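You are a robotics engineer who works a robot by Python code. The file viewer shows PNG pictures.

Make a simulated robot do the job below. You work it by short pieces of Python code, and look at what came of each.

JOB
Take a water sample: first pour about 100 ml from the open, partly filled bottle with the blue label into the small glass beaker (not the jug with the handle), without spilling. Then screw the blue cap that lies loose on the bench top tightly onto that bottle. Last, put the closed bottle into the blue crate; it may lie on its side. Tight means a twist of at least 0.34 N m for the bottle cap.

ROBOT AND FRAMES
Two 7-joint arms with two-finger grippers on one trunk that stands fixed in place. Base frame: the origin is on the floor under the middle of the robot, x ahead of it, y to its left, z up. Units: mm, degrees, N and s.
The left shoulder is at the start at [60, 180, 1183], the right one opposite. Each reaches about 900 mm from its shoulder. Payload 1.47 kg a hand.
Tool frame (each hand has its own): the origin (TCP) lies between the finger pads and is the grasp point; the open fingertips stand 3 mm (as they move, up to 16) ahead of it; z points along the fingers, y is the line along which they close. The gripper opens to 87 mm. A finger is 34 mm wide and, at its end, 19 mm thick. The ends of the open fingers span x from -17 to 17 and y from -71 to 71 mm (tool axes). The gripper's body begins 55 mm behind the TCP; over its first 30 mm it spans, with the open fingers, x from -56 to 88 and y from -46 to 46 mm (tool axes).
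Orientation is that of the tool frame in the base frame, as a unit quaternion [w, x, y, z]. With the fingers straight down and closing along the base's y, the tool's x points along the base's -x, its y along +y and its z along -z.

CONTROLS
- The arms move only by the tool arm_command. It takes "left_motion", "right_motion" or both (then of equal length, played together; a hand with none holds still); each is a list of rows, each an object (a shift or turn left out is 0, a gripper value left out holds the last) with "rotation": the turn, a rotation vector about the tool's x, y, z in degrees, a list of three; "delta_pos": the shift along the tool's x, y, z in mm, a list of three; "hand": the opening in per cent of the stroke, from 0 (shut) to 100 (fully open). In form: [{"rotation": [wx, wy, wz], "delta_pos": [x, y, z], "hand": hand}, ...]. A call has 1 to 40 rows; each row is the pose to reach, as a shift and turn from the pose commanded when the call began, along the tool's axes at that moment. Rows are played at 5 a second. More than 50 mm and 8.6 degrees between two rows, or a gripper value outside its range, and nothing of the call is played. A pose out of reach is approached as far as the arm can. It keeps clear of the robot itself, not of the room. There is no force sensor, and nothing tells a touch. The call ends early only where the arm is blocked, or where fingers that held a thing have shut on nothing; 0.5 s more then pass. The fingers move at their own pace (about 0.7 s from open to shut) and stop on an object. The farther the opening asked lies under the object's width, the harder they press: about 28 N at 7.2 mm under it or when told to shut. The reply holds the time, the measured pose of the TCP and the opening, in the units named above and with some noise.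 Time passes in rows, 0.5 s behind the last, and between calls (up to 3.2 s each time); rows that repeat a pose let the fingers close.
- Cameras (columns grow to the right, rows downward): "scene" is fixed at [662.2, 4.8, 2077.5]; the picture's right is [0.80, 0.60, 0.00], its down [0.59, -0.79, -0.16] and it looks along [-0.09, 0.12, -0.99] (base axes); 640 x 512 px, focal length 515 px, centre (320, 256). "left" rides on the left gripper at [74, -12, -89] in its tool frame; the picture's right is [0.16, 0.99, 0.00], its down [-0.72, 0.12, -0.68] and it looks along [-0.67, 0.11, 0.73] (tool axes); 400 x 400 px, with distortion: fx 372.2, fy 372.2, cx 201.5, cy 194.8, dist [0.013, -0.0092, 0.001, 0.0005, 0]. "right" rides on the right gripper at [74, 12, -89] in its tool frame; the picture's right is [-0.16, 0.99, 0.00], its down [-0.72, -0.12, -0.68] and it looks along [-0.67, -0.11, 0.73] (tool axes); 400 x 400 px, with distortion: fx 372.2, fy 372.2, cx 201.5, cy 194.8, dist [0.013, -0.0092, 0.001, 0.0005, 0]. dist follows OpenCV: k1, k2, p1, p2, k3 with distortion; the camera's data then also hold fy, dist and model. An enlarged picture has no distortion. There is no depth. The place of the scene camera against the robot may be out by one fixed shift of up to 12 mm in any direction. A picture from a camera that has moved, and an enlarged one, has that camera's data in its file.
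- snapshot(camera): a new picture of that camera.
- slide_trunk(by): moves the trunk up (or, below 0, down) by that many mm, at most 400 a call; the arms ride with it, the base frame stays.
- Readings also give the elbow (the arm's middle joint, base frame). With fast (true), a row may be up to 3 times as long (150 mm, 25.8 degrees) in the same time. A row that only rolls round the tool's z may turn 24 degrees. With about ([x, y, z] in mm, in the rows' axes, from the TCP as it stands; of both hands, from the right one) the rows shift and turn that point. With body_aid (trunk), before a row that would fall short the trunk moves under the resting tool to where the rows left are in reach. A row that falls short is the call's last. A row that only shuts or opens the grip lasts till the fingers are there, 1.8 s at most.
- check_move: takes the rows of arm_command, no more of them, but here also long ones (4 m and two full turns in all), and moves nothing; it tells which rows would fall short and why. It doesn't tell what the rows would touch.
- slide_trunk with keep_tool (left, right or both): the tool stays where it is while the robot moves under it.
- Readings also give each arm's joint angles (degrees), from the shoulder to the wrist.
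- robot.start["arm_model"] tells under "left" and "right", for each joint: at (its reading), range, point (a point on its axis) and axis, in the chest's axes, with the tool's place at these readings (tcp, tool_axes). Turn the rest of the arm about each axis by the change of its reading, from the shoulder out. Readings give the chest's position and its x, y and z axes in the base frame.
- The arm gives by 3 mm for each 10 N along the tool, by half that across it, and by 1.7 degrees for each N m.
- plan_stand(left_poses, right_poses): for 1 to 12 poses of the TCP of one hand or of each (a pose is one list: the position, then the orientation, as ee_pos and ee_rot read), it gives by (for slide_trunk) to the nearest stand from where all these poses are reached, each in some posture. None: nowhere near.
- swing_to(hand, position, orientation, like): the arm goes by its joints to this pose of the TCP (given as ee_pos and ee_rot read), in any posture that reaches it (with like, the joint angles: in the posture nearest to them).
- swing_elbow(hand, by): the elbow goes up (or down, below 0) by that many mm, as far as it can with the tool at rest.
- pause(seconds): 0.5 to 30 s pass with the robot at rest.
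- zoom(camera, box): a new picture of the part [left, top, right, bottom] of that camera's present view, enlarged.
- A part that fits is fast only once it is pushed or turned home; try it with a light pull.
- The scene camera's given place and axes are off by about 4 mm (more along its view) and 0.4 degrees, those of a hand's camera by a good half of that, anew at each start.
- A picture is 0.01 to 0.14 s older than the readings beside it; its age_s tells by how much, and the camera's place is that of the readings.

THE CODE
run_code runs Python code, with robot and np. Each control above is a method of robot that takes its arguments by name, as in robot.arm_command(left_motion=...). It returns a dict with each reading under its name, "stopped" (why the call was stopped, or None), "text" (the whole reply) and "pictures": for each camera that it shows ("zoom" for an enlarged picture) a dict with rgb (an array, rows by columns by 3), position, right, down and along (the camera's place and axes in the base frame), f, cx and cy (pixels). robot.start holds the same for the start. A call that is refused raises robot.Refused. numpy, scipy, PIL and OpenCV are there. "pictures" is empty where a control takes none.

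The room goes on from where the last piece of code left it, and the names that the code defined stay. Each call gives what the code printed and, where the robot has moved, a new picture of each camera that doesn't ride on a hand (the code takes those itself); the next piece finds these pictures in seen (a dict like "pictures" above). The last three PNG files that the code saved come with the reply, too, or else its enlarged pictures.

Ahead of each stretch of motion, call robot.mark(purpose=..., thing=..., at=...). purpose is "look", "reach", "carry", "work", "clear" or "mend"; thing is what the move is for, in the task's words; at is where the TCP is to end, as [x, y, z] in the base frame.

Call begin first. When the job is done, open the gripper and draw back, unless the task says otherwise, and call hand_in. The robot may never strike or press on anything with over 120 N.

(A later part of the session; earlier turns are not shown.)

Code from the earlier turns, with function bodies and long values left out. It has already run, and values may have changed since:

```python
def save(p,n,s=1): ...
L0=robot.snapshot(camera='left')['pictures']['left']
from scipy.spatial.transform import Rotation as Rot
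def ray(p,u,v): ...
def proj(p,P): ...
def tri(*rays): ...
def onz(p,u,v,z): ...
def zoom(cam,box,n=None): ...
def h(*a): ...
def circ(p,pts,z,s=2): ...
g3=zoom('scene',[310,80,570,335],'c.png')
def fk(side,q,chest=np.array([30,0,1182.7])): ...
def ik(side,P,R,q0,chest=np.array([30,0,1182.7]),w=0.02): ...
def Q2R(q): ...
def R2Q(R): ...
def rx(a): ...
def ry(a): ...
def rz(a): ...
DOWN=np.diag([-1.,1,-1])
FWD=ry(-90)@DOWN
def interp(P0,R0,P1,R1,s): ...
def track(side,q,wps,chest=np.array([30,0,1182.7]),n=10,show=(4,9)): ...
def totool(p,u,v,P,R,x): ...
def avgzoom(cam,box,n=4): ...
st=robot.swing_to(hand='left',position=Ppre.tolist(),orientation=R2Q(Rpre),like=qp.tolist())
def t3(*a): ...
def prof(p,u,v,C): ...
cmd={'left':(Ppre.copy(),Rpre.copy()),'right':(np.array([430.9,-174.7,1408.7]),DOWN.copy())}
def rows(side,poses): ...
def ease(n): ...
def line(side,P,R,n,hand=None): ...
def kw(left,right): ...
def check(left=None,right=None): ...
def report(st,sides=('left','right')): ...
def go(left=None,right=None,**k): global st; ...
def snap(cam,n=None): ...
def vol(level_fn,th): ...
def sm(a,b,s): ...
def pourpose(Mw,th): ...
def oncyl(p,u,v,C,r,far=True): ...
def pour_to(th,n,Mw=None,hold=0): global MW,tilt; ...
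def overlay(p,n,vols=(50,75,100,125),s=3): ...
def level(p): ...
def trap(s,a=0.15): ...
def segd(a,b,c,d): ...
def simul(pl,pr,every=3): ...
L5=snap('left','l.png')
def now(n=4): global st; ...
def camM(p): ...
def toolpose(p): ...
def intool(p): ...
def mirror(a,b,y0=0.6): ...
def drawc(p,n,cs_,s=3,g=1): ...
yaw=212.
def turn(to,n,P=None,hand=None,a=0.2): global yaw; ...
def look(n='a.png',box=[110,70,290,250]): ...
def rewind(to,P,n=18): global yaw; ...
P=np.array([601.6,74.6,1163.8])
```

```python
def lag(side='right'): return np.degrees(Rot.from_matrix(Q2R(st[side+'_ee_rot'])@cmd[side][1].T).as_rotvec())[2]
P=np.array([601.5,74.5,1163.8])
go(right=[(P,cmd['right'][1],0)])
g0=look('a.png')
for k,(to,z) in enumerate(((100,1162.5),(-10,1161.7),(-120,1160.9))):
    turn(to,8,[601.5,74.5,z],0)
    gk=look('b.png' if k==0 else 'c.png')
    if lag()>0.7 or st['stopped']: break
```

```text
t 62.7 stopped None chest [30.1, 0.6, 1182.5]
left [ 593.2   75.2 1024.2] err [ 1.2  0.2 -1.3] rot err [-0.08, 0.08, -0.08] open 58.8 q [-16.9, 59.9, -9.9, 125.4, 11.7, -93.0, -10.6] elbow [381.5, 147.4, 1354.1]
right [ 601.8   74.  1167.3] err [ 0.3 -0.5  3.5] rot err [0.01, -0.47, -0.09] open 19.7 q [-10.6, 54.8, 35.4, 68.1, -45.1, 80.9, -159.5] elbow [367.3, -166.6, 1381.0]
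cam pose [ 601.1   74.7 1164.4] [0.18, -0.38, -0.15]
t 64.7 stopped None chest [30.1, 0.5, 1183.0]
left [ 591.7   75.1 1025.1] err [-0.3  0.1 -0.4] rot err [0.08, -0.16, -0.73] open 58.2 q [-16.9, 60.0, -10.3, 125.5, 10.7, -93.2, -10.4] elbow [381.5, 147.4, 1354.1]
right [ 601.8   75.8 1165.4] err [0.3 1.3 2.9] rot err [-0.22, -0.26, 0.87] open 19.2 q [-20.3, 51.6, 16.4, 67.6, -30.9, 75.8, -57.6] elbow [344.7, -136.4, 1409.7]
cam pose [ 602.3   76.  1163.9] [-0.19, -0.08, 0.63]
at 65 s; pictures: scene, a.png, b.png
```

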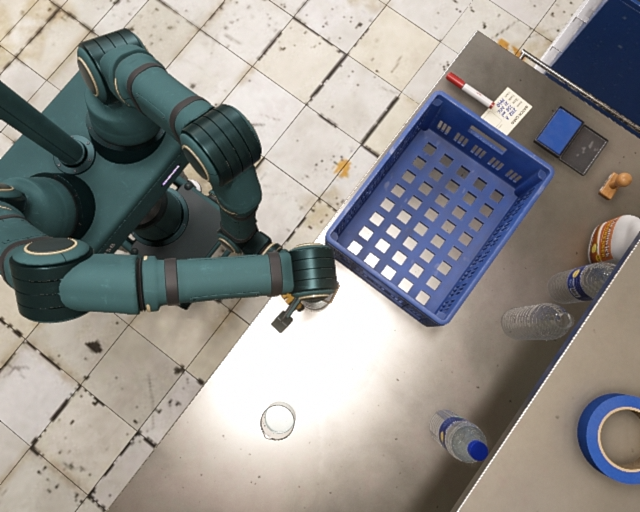

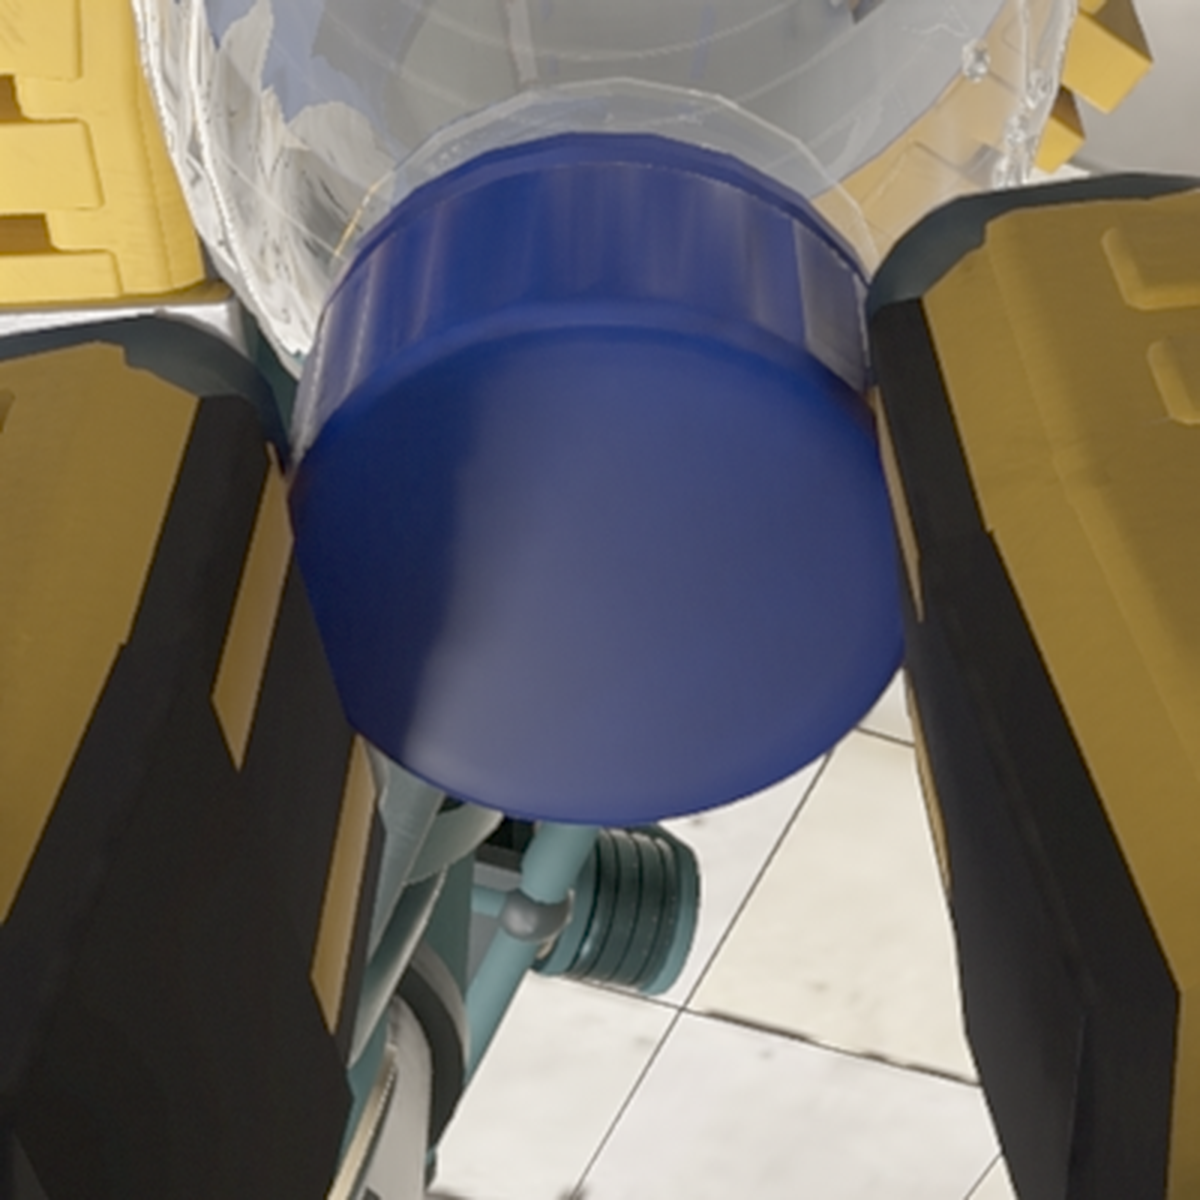

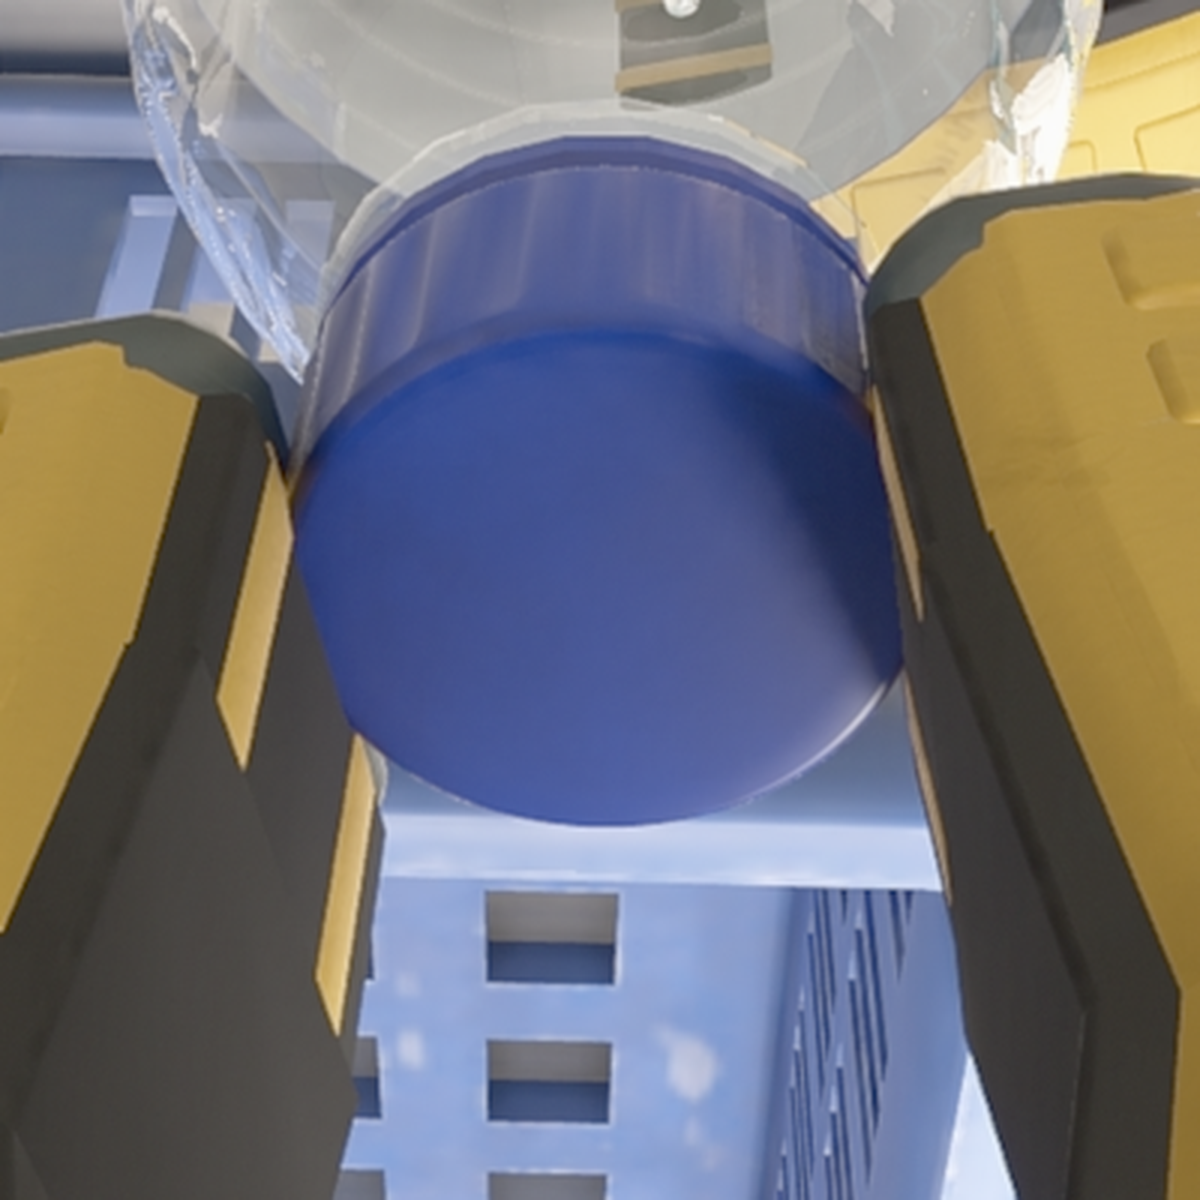

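```python
L6=snap('left','l.png')
a=np.concatenate([g0['rgb'][20:160,90:310],gk['rgb'][20:160,90:310]],0)
save({'rgb':np.clip(a/160,0,1)**0.7*255},'a.png',4)
p=avgzoom('left',[100,100,300,300],6);P_,R_=p['position'],camM(p)
print(np.degrees(Rot.from_matrix(camM(p)@camM(L5).T).as_rotvec()).round(2).tolist())
g1=look('b.png')
```

```text
[0.15, -0.09, -0.63]
cam pose [ 602.3   76.  1163.9] [-0.19, -0.08, 0.63]
at 65 s; pictures: l.png, a.png, b.png
```

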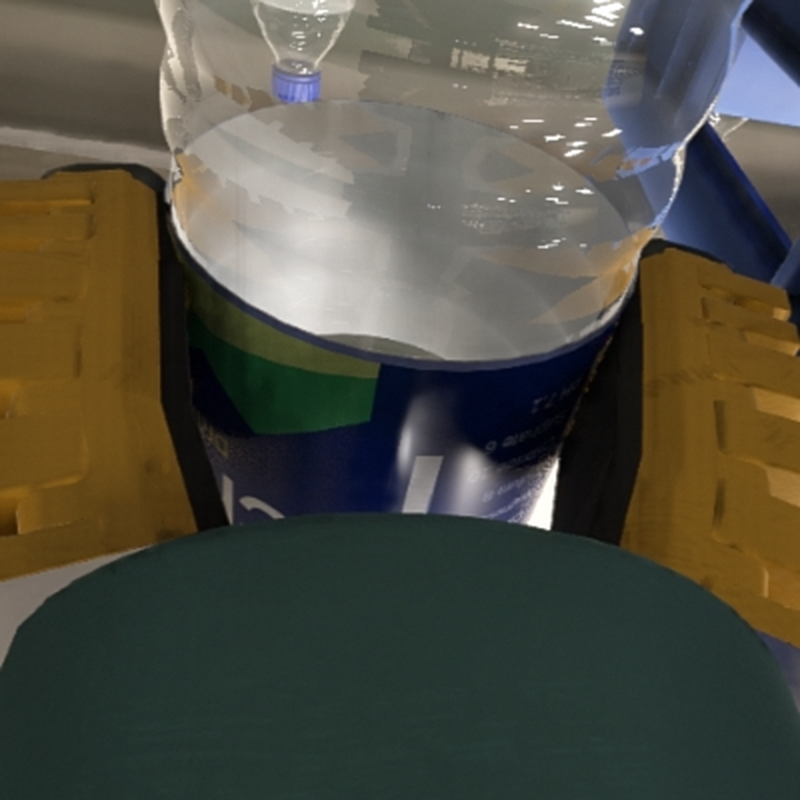

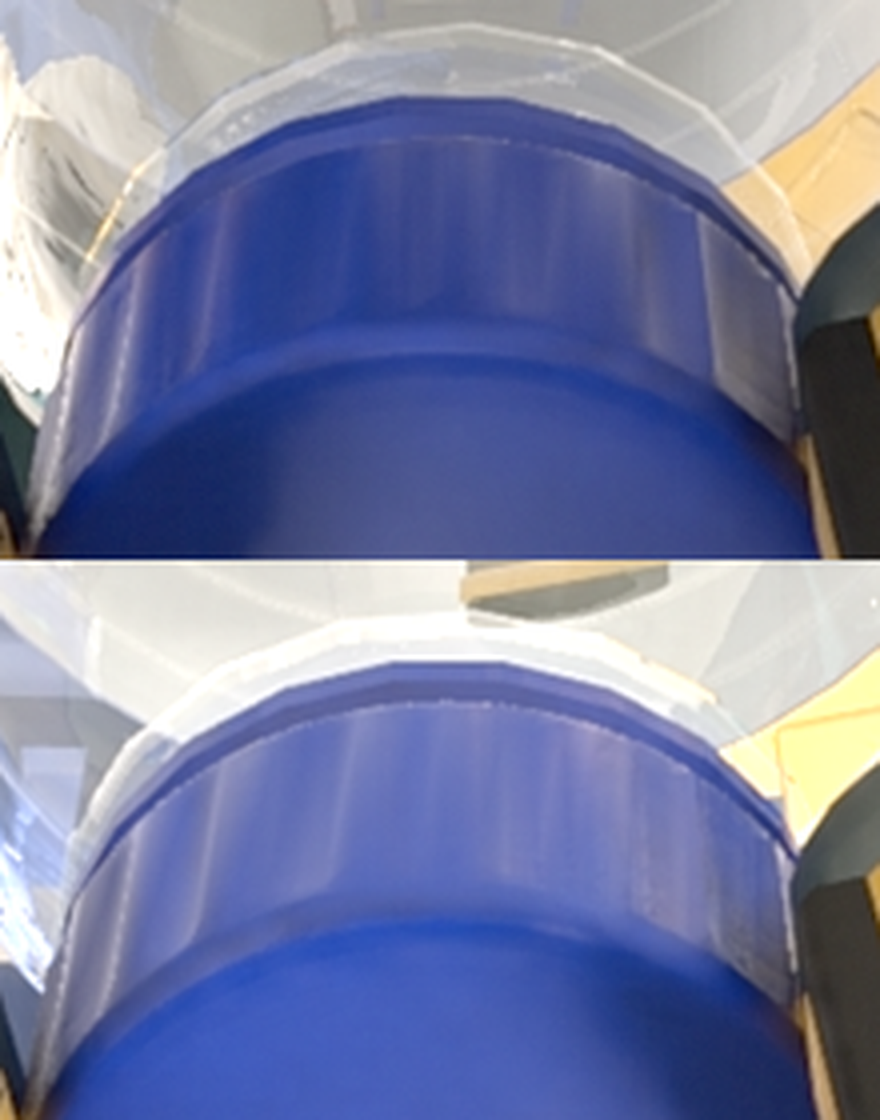

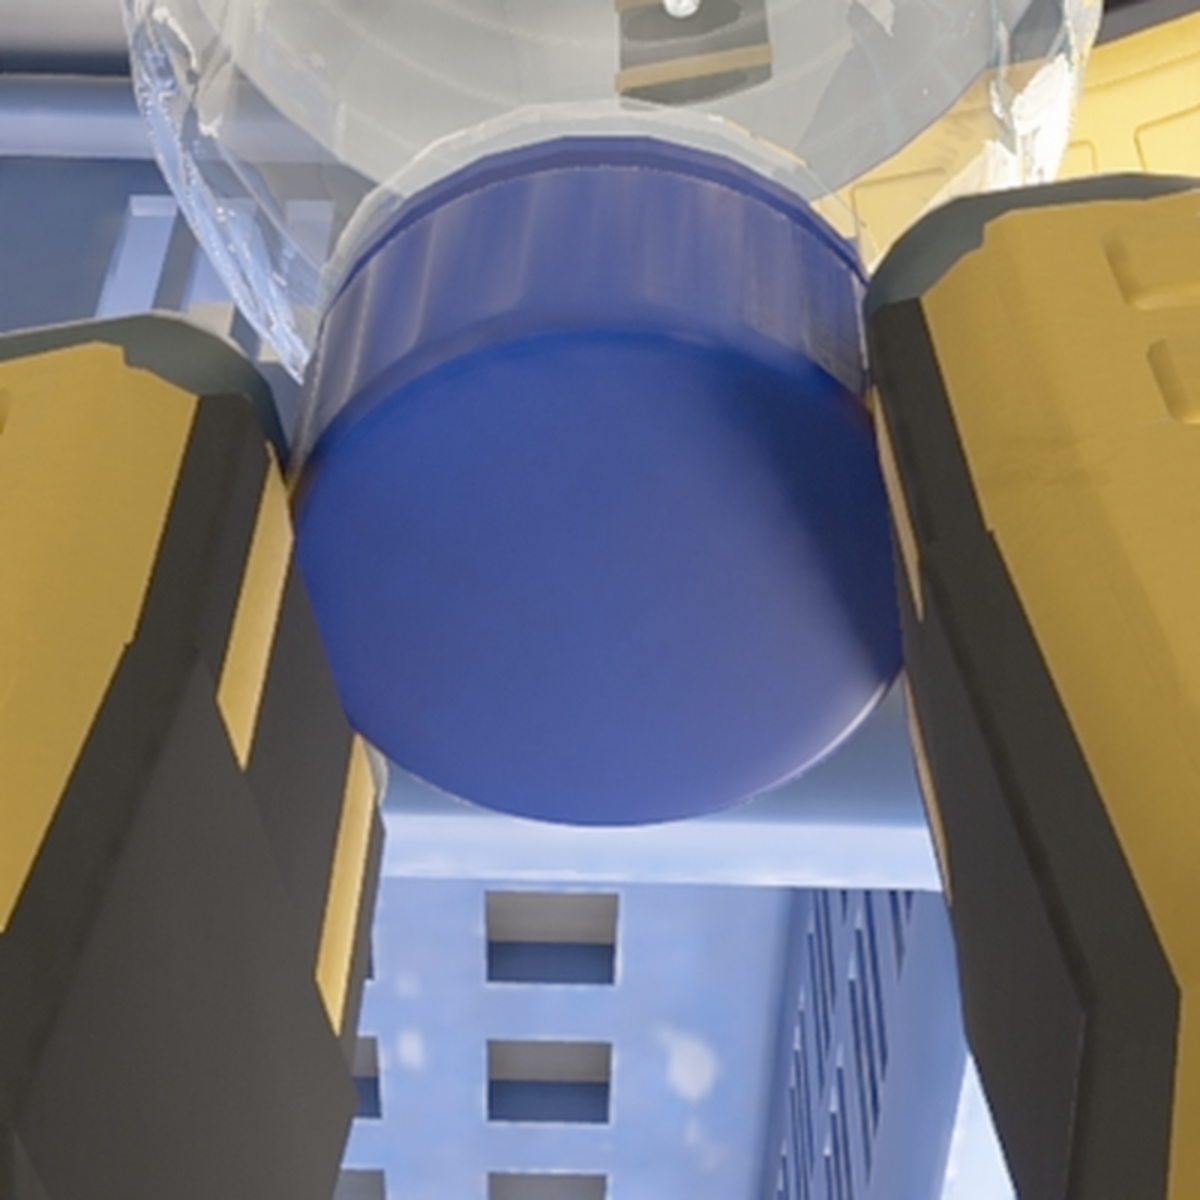

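```python
turn(92,3,[601.5,74.6,1163],0)
g2=look('b.png')
L7=snap('left','l.png')
print(np.degrees(Rot.from_matrix(camM(L7)@camM(L5).T).as_rotvec()).round(2).tolist())
```

```text
t 65.5 stopped None chest [30.1, 0.4, 1183.0]
left [ 591.7   75.3 1025.3] err [-0.3  0.3 -0.2] rot err [0.08, -0.16, -1.05] open 58.0 q [-16.9, 60.0, -10.4, 125.5, 10.5, -93.2, -10.4] elbow [381.5, 147.4, 1354.1]
right [ 600.8   75.  1164.9] err [-0.7  0.4  1.9] rot err [0.16, 0.0, 0.92] open 19.2 q [-20.9, 51.3, 14.8, 67.8, -29.6, 75.2, -50.6] elbow [342.9, -139.1, 1410.7]
cam pose [ 602.4   75.5 1164.6] [-0.03, -0.01, 0.87]
[0.16, -0.01, -0.79]
at 65 s; pictures: scene, b.png, l.png
```

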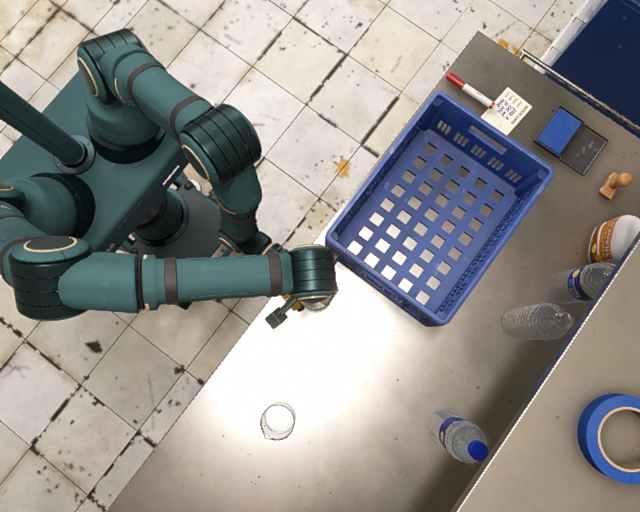

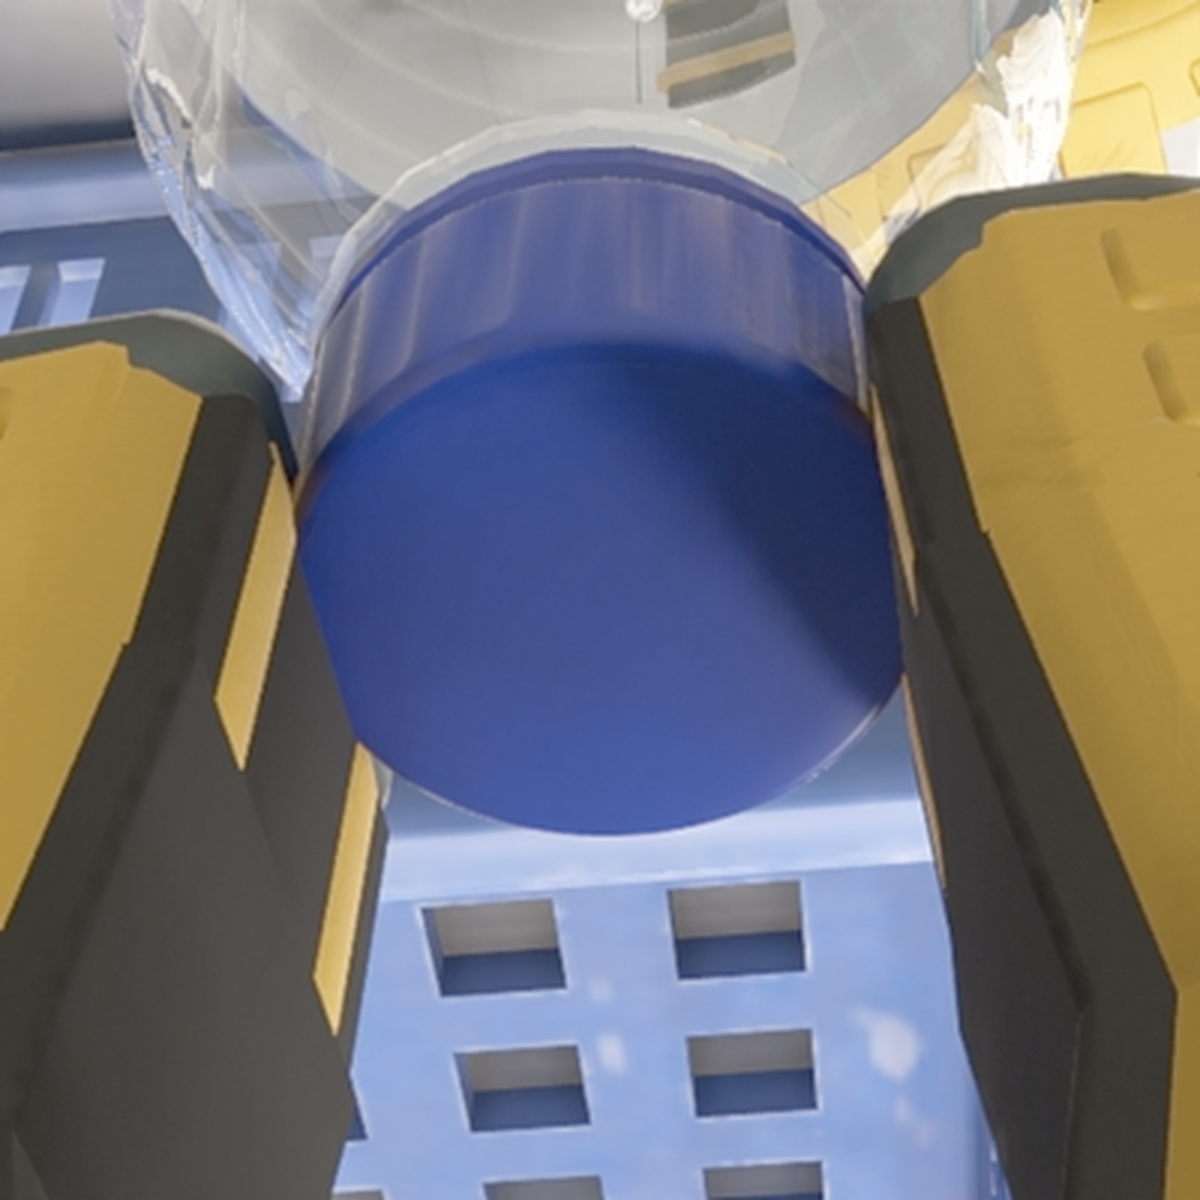

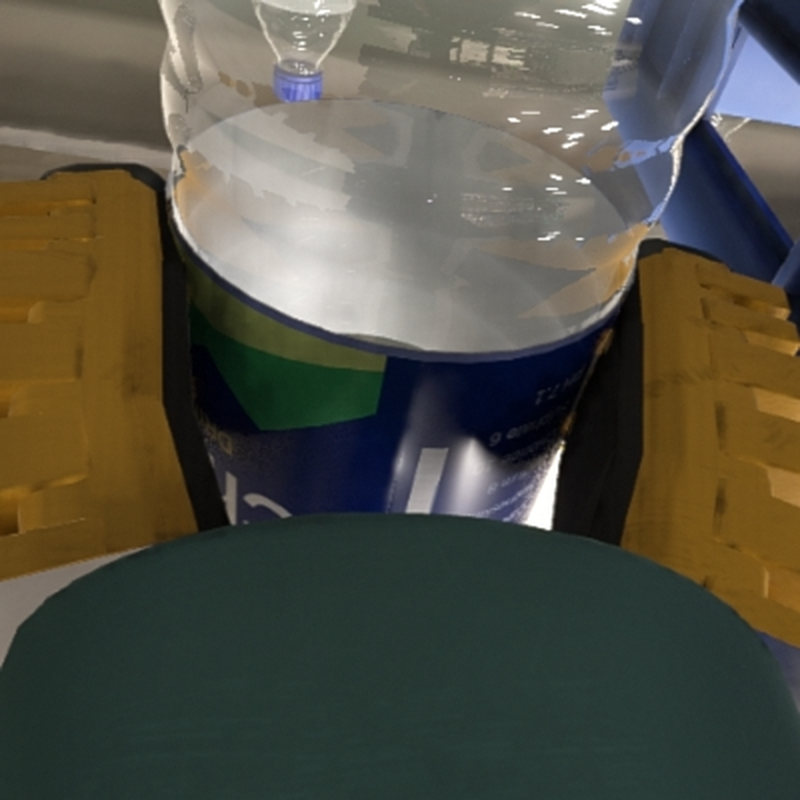

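```python
Q0,RQ=cmd['right'];QE=np.array([470,-180,1330.]);n=14
pr=[(Q0,RQ,62)]
for i in range(1,n+1):
    s=i/n;u=sm(.2,1,s)
    pr.append((Q0+(QE-Q0)*np.array([u,u,sm(0,.75,s)]),RQ,62))
robot.mark(purpose='clear',thing='blue cap, now tight on the bottle',at=QE.tolist())
go(right=pr)
zc=zoom('scene',[265,250,365,330]);save(zc,'a.png',2)
for a,b in [((387,341),(571,873)),((395,300),(502,822)),((403,255),(434,772)),((686,378),(869,466)),((732,298),(733,370)),((518,357),(701,697))]:
    print(tri(ray(L0,*h(*a)),ray(g3,*h(*b))))
def cratepath(psi,sign,n=38):
    P0=cmd['left'][0];PE=np.array([695,362,962.]);out=[]
    for i in range(1,n+1):
        s=i/n;u=sm(.2,.75,s)
        P=P0+(PE-P0)*np.array([u,u,0])+np.array([0,0,(1235-P0[2])*sm(0,.33,s)+(PE[2]-1235)*sm(.55,1,s)])
        w=trap((s-.1)/.68,.25)
        R=rz(psi*sm(.05,.4,s))@ry(90*w)@FWD@rz((psi-sign*90)*w)
        out.append((P,R))
    return out
def wall(P):
    dx=max(547-P[0],P[0]-847);dy=max(165-P[1],P[1]-567)
    o=np.hypot(max(dx,0),max(dy,0)) if max(dx,dy)>0 else max(-max(dx,dy)-18,0)
    return np.hypot(o,max(P[2]-1073,0))
for sign in (1,-1):
  for psi in (-20,-10,0,10):
    path=cratepath(psi,sign);q=np.array(st['left_joint angles']);qs=[q];cl_=1e9
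    for P,R in path:
        q,e=ik('left',P,R,q);qs.append(q)
        cl_=min(cl_,min(wall(P+R@np.array([x,0,10]))-r for x,r in [(115,38),(60,36),(0,36),(-60,36),(-125,17)]),wall(P+R@np.array([80,-12,-95]))-25,wall(P-70*R[:,2])-60,wall(P-192*R[:,2])-60)
    qs=np.array(qs);print(sign,psi,'clear',round(cl_),'maxstep',np.abs(np.diff(qs,axis=0)).max(0),'end',q,round(e,1))
```

```text
t 69.4 stopped None chest [30.2, 0.6, 1183.0]
left [ 592.1   75.9 1024.7] err [ 0.1  0.9 -0.8] rot err [0.0, -0.0, 0.0] open 58.0 q [-17.0, 60.0, -10.0, 125.3, 11.7, -93.1, -10.6] elbow [381.5, 147.4, 1354.1]
right [ 471.1 -180.5 1330.4] err [ 1.1 -0.5  0.4] rot err [0.16, -0.16, -0.06] open 55.5 q [-3.9, 8.4, 13.4, 94.3, -21.1, 84.0, -71.3] elbow [151.8, -290.9, 1521.2]
(array([793.7, 215.5, 912.7]), [0.0, 0.0])
(array([746. , 215.7, 912.7]), [0.1, 0.1])
(array([698.7, 215.5, 912.7]), [0.0, 0.0])
(array([796. , 513. , 909.6]), [1.0, 1.0])
(array([699.8, 514.5, 907.5]), [0.5, 0.5])
(array([795.2, 342.5, 910.5]), [0.3, 0.3])
1 -20 clear 26 maxstep [ 4.3  5.6  4.6  6.9  1.8 11.1  5.5] end [  4.9  64.1 -26.7  52.4   5.3  60.4  71.6] 0.0
1 -10 clear 26 maxstep [15.   5.4 20.5  7.   9.3 10.6  9. ] end [ -6.   73.9 -61.2  52.4  42.3  66.6  56. ] 0.0
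1 0 clear 26 maxstep [ 8.2  5.1  7.   7.  23.5  8.7 21.1] end [ 16.6  61.8   1.7  52.4 156.4 -62.2 -95.4] 0.0
1 10 clear 26 maxstep [ 5.3  4.8  3.4  7.  14.4  7.2 12. ] end [ 17.5  61.8   3.6  52.4 154.5 -62.6 -94.6] 0.0
-1 -20 clear 19 maxstep [ 9.8  5.5  9.3  6.9  6.4 11.   6.5] end [ 18.6  61.9   6.2  52.4 -28.   63.  -93.6] 0.0
-1 -10 clear 19 maxstep [ 4.   5.3  7.1  7.   3.1 10.4  7.5] end [   3.1   65.   -31.5   52.4   10.4   60.6 -110.8] 0.0
-1 0 clear 19 maxstep [46.1 25.3 59.2 42.1 59.4 79.4 68.2] end [  -3.8   70.8  -52.6   52.4   33.    64.1 -120.5] 0.0
-1 10 clear 20 maxstep [60.6 19.8 82.2 39.8 76.4 95.9 79.5] end [   0.6   66.6  -38.4   52.4   17.8   61.4 -114.1] 0.0
at 69 s; pictures: scene, a.png
```

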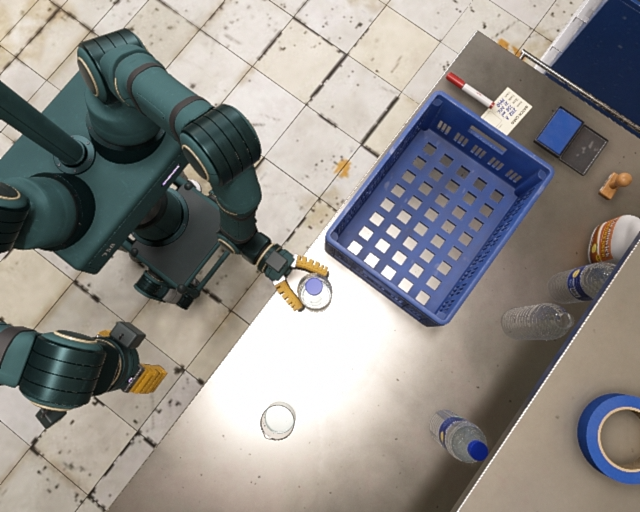

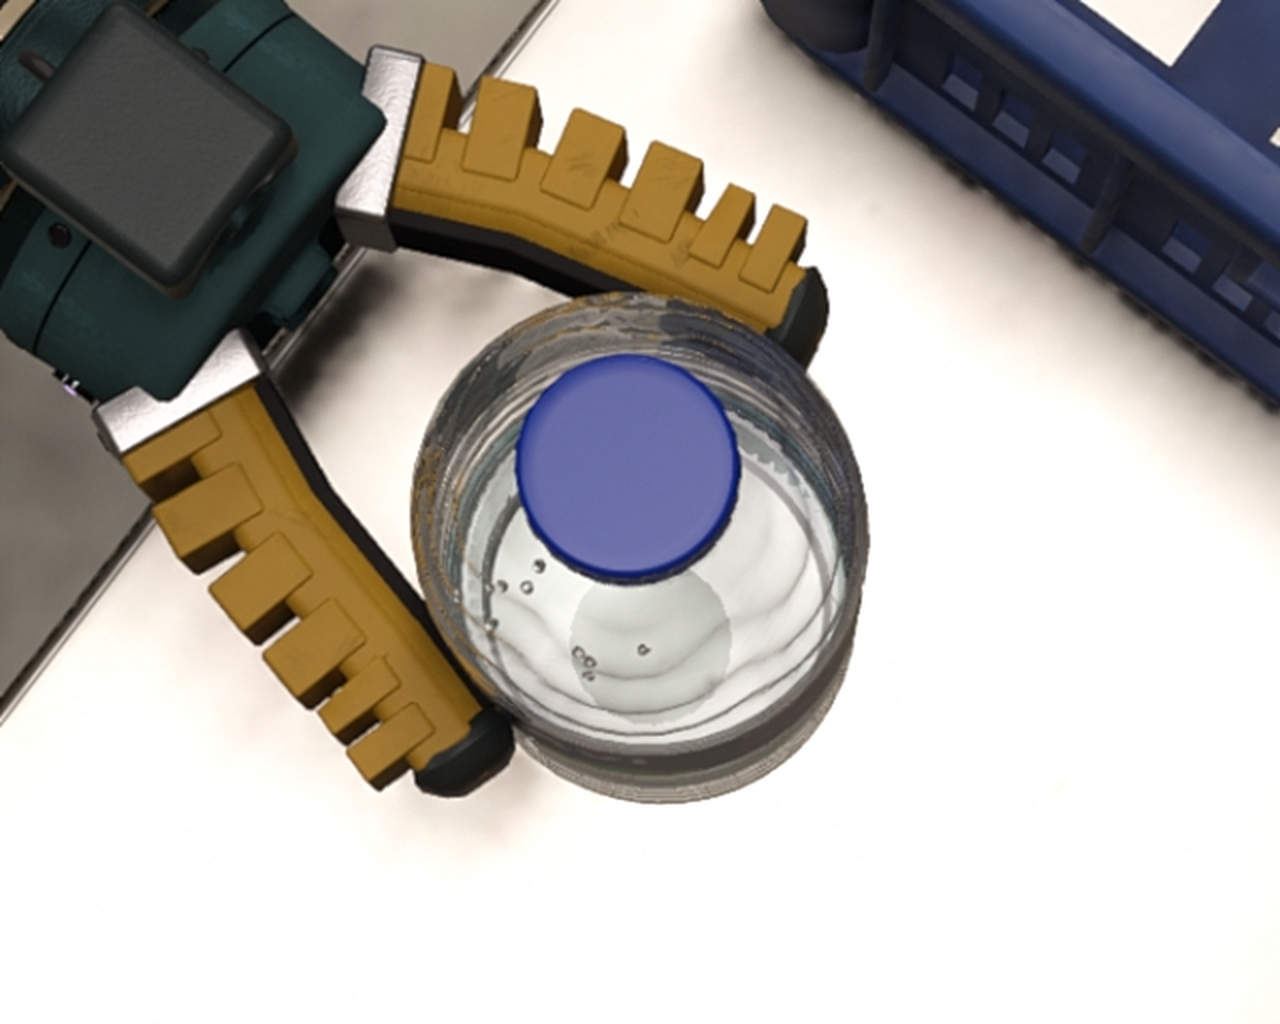

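```python
def cratepath(psi,sign=1,n=36):
    P0=cmd['left'][0];PE=np.array([692,362,1025.]);out=[]
    for i in range(1,n+1):
        s=i/n;u=sm(.24,.82,s)
        P=P0+(PE-P0)*np.array([sm(.1,.75,s),u,0])+np.array([0,0,(1240-P0[2])*sm(0,.36,s)+(PE[2]-1240)*sm(.6,1,s)])
        w=trap((s-.14)/.7,.25)
        out.append((P,rz(psi*sm(.12,.45,s))@ry(90*w)@FWD@rz((psi-sign*90)*w),35))
    return out
for psi in (-30,-26,-22,-18):
    path=cratepath(psi);q=np.array(st['left_joint angles']);qs=[q];cl_=[]
    for P,R in path:
        q,e=ik('left',P,R,q);qs.append(q)
        cl_.append(min(min(wall(P+R@np.array([x,0,10]))-r for x,r in [(115,38),(60,36),(0,36),(-60,36),(-125,17)]),wall(P+R@np.array([80,-12,-95]))-25,wall(P-70*R[:,2])-55,wall(P-192*R[:,2])-60))
    qs=np.array(qs);print(psi,'maxstep',np.abs(np.diff(qs,axis=0)).max(0),'travel',np.abs(np.diff(qs,axis=0)).sum(0),'end',q,round(e,1));print(np.round(cl_))
    try: check(left=path)
    except robot.Refused as ex: print(ex)
```

```text
Traceback (most recent call last):
  File "code46", line 12, in <module>
    for P,R in path:
        ^^^
ValueError: too many values to unpack (expected 2)
at 69 s; pictures: none, as the robot has not moved
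```

```python
for psi in (-30,-26,-22,-18):
    path=cratepath(psi);q=np.array(st['left_joint angles']);qs=[q];cl_=[]
    for P,R,_ in path:
        q,e=ik('left',P,R,q);qs.append(q)
        cl_.append(min(min(wall(P+R@np.array([x,0,10]))-r for x,r in [(115,38),(60,36),(0,36),(-60,36),(-125,17)]),wall(P+R@np.array([80,-12,-95]))-25,wall(P-70*R[:,2])-55,wall(P-192*R[:,2])-60))
    qs=np.array(qs);print(psi,'maxstep',np.abs(np.diff(qs,axis=0)).max(0),'travel',np.abs(np.diff(qs,axis=0)).sum(0),'end',q,round(e,1));print(np.round(cl_))
    try: check(left=path)
    except robot.Refused as ex: print(ex)
```

```text
-30 maxstep [16.2  5.2 17.1  6.5  9.5 11.3 11.6] travel [ 71.6  80.8  79.1  96.   58.5 185.8 106.7] end [ 16.8  56.1   6.   53.6 -26.6  67.7  86. ] 0.0
[ 38.  38.  38.  38.  41.  48.  56.  61.  67.  74.  80.  84.  84.  82.
  81.  83.  86.  92.  98. 105. 112. 117. 117. 110.  98.  84.  68.  53.
  40.  30.  26.  26.  26.  26.  26.  26.]
every row is in reach
-26 maxstep [10.8  5.1 10.4  6.6  6.  11.2  8.7] travel [ 53.4  81.3  61.5  95.5  40.3 184.1  99.2] end [ 10.9  56.2  -7.4  53.6 -14.5  65.9  80.7] 0.0
[ 38.  38.  38.  38.  41.  48.  56.  61.  67.  73.  79.  84.  84.  83.
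  82.  83.  86.  90.  96. 102. 109. 115. 115. 108.  97.  83.  68.  53.
  40.  30.  26.  26.  26.  26.  26.  26.]
every row is in reach
-22 maxstep [ 6.2  5.   5.   6.6  3.  10.9  6.1] travel [ 40.9  83.2  48.9  95.1  23.4 183.1  93.4] end [  4.4  57.6 -22.8  53.6  -0.2  65.1  74. ] 0.0
[ 38.  38.  38.  38.  41.  48.  56.  61.  66.  73.  79.  84.  84.  83.
  82.  82.  85.  88.  94. 100. 107. 113. 113. 107.  96.  82.  67.  53.
  40.  30.  26.  26.  26.  26.  26.  26.]
every row is in reach
-18 maxstep [ 4.   4.9  6.9  6.7  2.7 10.6  6.7] travel [ 42.2  86.2  45.9  94.6  16.2 183.2  88.5] end [ -1.6  60.7 -38.3  53.6  14.9  65.9  67. ] 0.0
[ 38.  38.  38.  38.  41.  48.  56.  60.  66.  72.  79.  84.  85.  83.
  82.  82.  84.  87.  92.  98. 104. 110. 110. 105.  95.  81.  67.  53.
  40.  30.  26.  26.  26.  26.  26.  26.]
every row is in reach
at 69 s; pictures: scene
```

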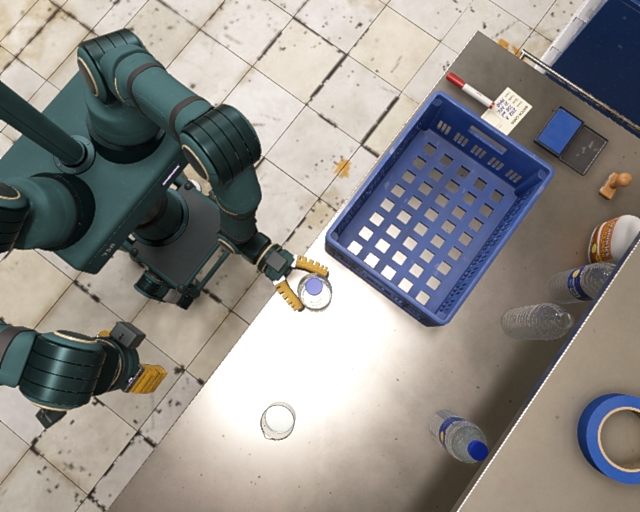

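```python
robot.mark(purpose='carry',thing='closed bottle into the blue crate',at=[692,362,958])
go(left=cratepath(-22))
L8=snap('left','l.png')
zc=zoom('scene',[310,80,570,335]);save(zc,'a.png',2)
```

```text
t 74.0 stopped stopped in row 21 (left hand): the held thing left the tool; the commanded pose is now the measured one chest [29.6, 0.3, 1183.0]
left [ 671.1  242.2 1241.6] err [ -20.9 -119.8  216.6] rot err [-0.92, -32.91, -39.2] open 32.0 q [-4.5, 25.0, -9.3, 84.1, -0.9, 41.1, 42.0] elbow [251.0, 282.2, 1480.2]
right [ 469.  -180.2 1330.3] err [-1.  -0.2  0.3] rot err [0.16, -0.16, 0.11] open 55.5 q [-3.9, 8.5, 13.4, 94.2, -21.1, 84.1, -71.2] elbow [151.8, -290.9, 1521.2]
t: 74.0
left_ee_pos: [671.1, 242.2, 1241.6]
left_ee_rot: [0.191, -0.404, 0.872, -0.202]
left_opening: 32.0
left_joint angles: [-4.5, 25.0, -9.3, 84.1, -0.9, 41.1, 42.0]
left_elbow: [251.0, 282.2, 1480.2]
right_ee_pos: [469.0, -180.2, 1330.3]
right_ee_rot: [-0.002, 0.72, -0.694, 0.0]
right_opening: 55.5
right_joint angles: [-3.9, 8.5, 13.4, 94.2, -21.1, 84.1, -71.2]
right_elbow: [151.8, -290.9, 1521.2]
left joints allow a turn about the tool's z of: [250.0, -170.0]
trunk travel left (down, up): [-183.0, 47.0]
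chest position: [29.6, 0.3, 1183.0]
chest axes: [[1.0, 0.0, 0.0004], [0.0, 1.0, 0.0002], [-0.0004, -0.0002, 1.0]]
stopped in row 21 (left hand): the held thing left the tool; the commanded pose is now the measured one
at 75 s; pictures: scene, l.png, a.png
```

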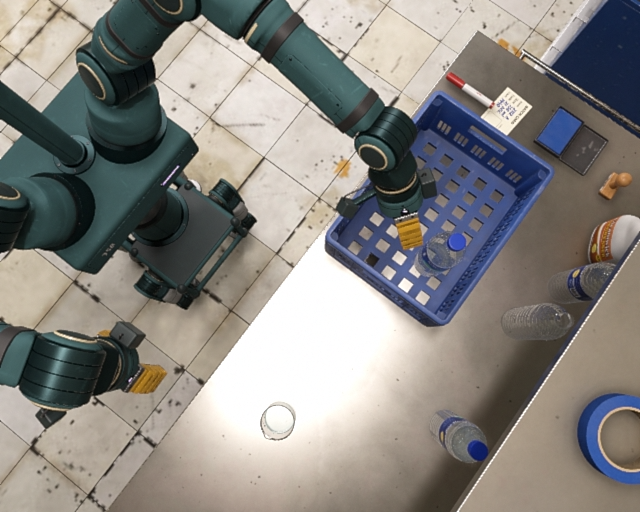

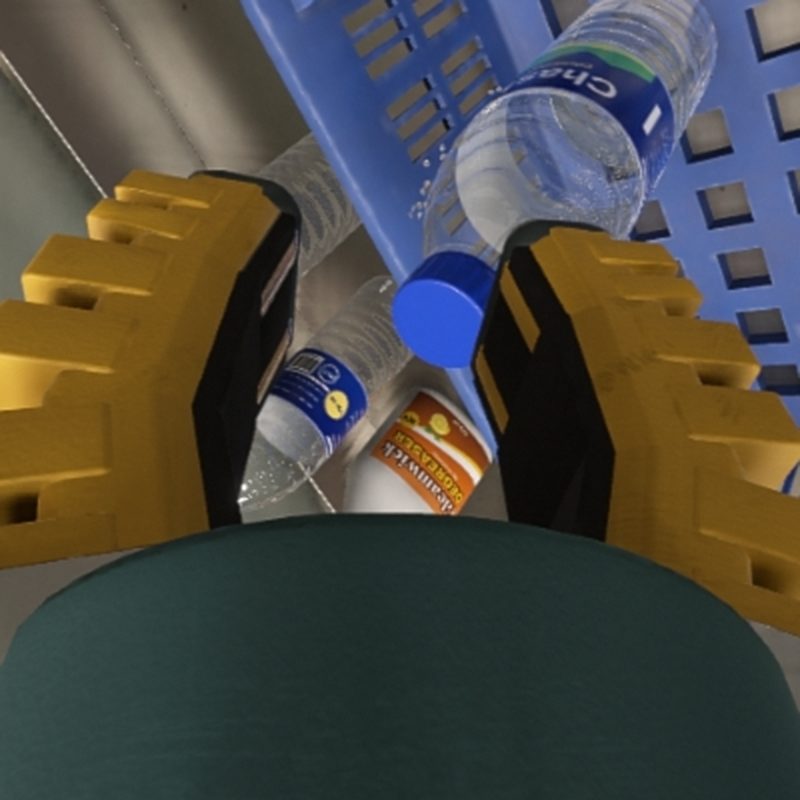

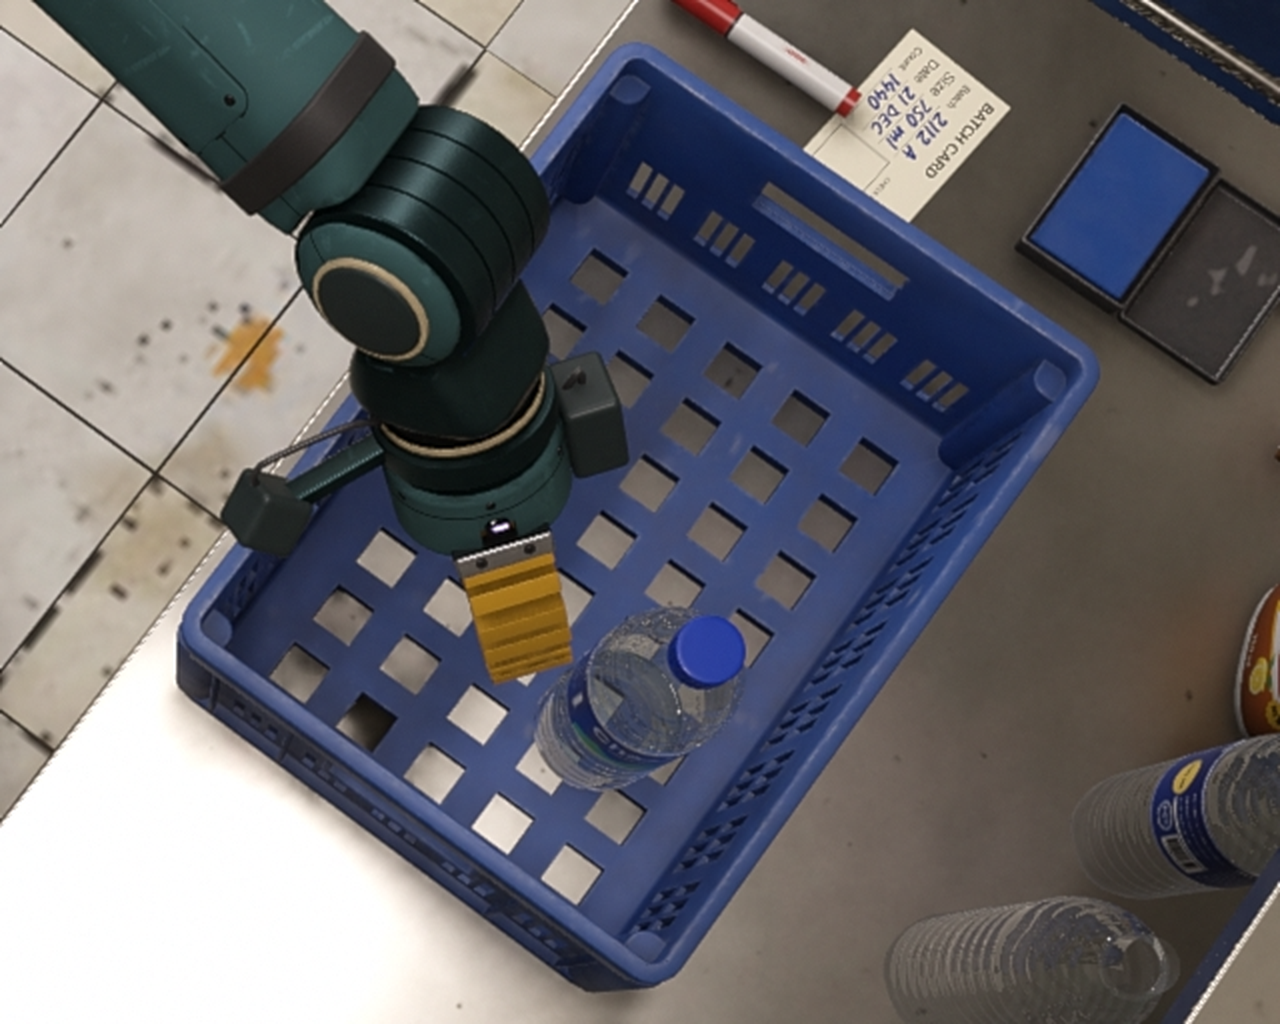

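```python
cmd['left']=(np.array(st['left_ee_pos']),Q2R(st['left_ee_rot']))
L9=snap('left','l.png')
l9=avgzoom('left',[185,0,375,190]);save(l9,'b.png',3)
zc=zoom('scene',[385,210,495,310]);save(zc,'a.png',2)
```

```text
at 75 s; pictures: l.png, b.png, a.png
```

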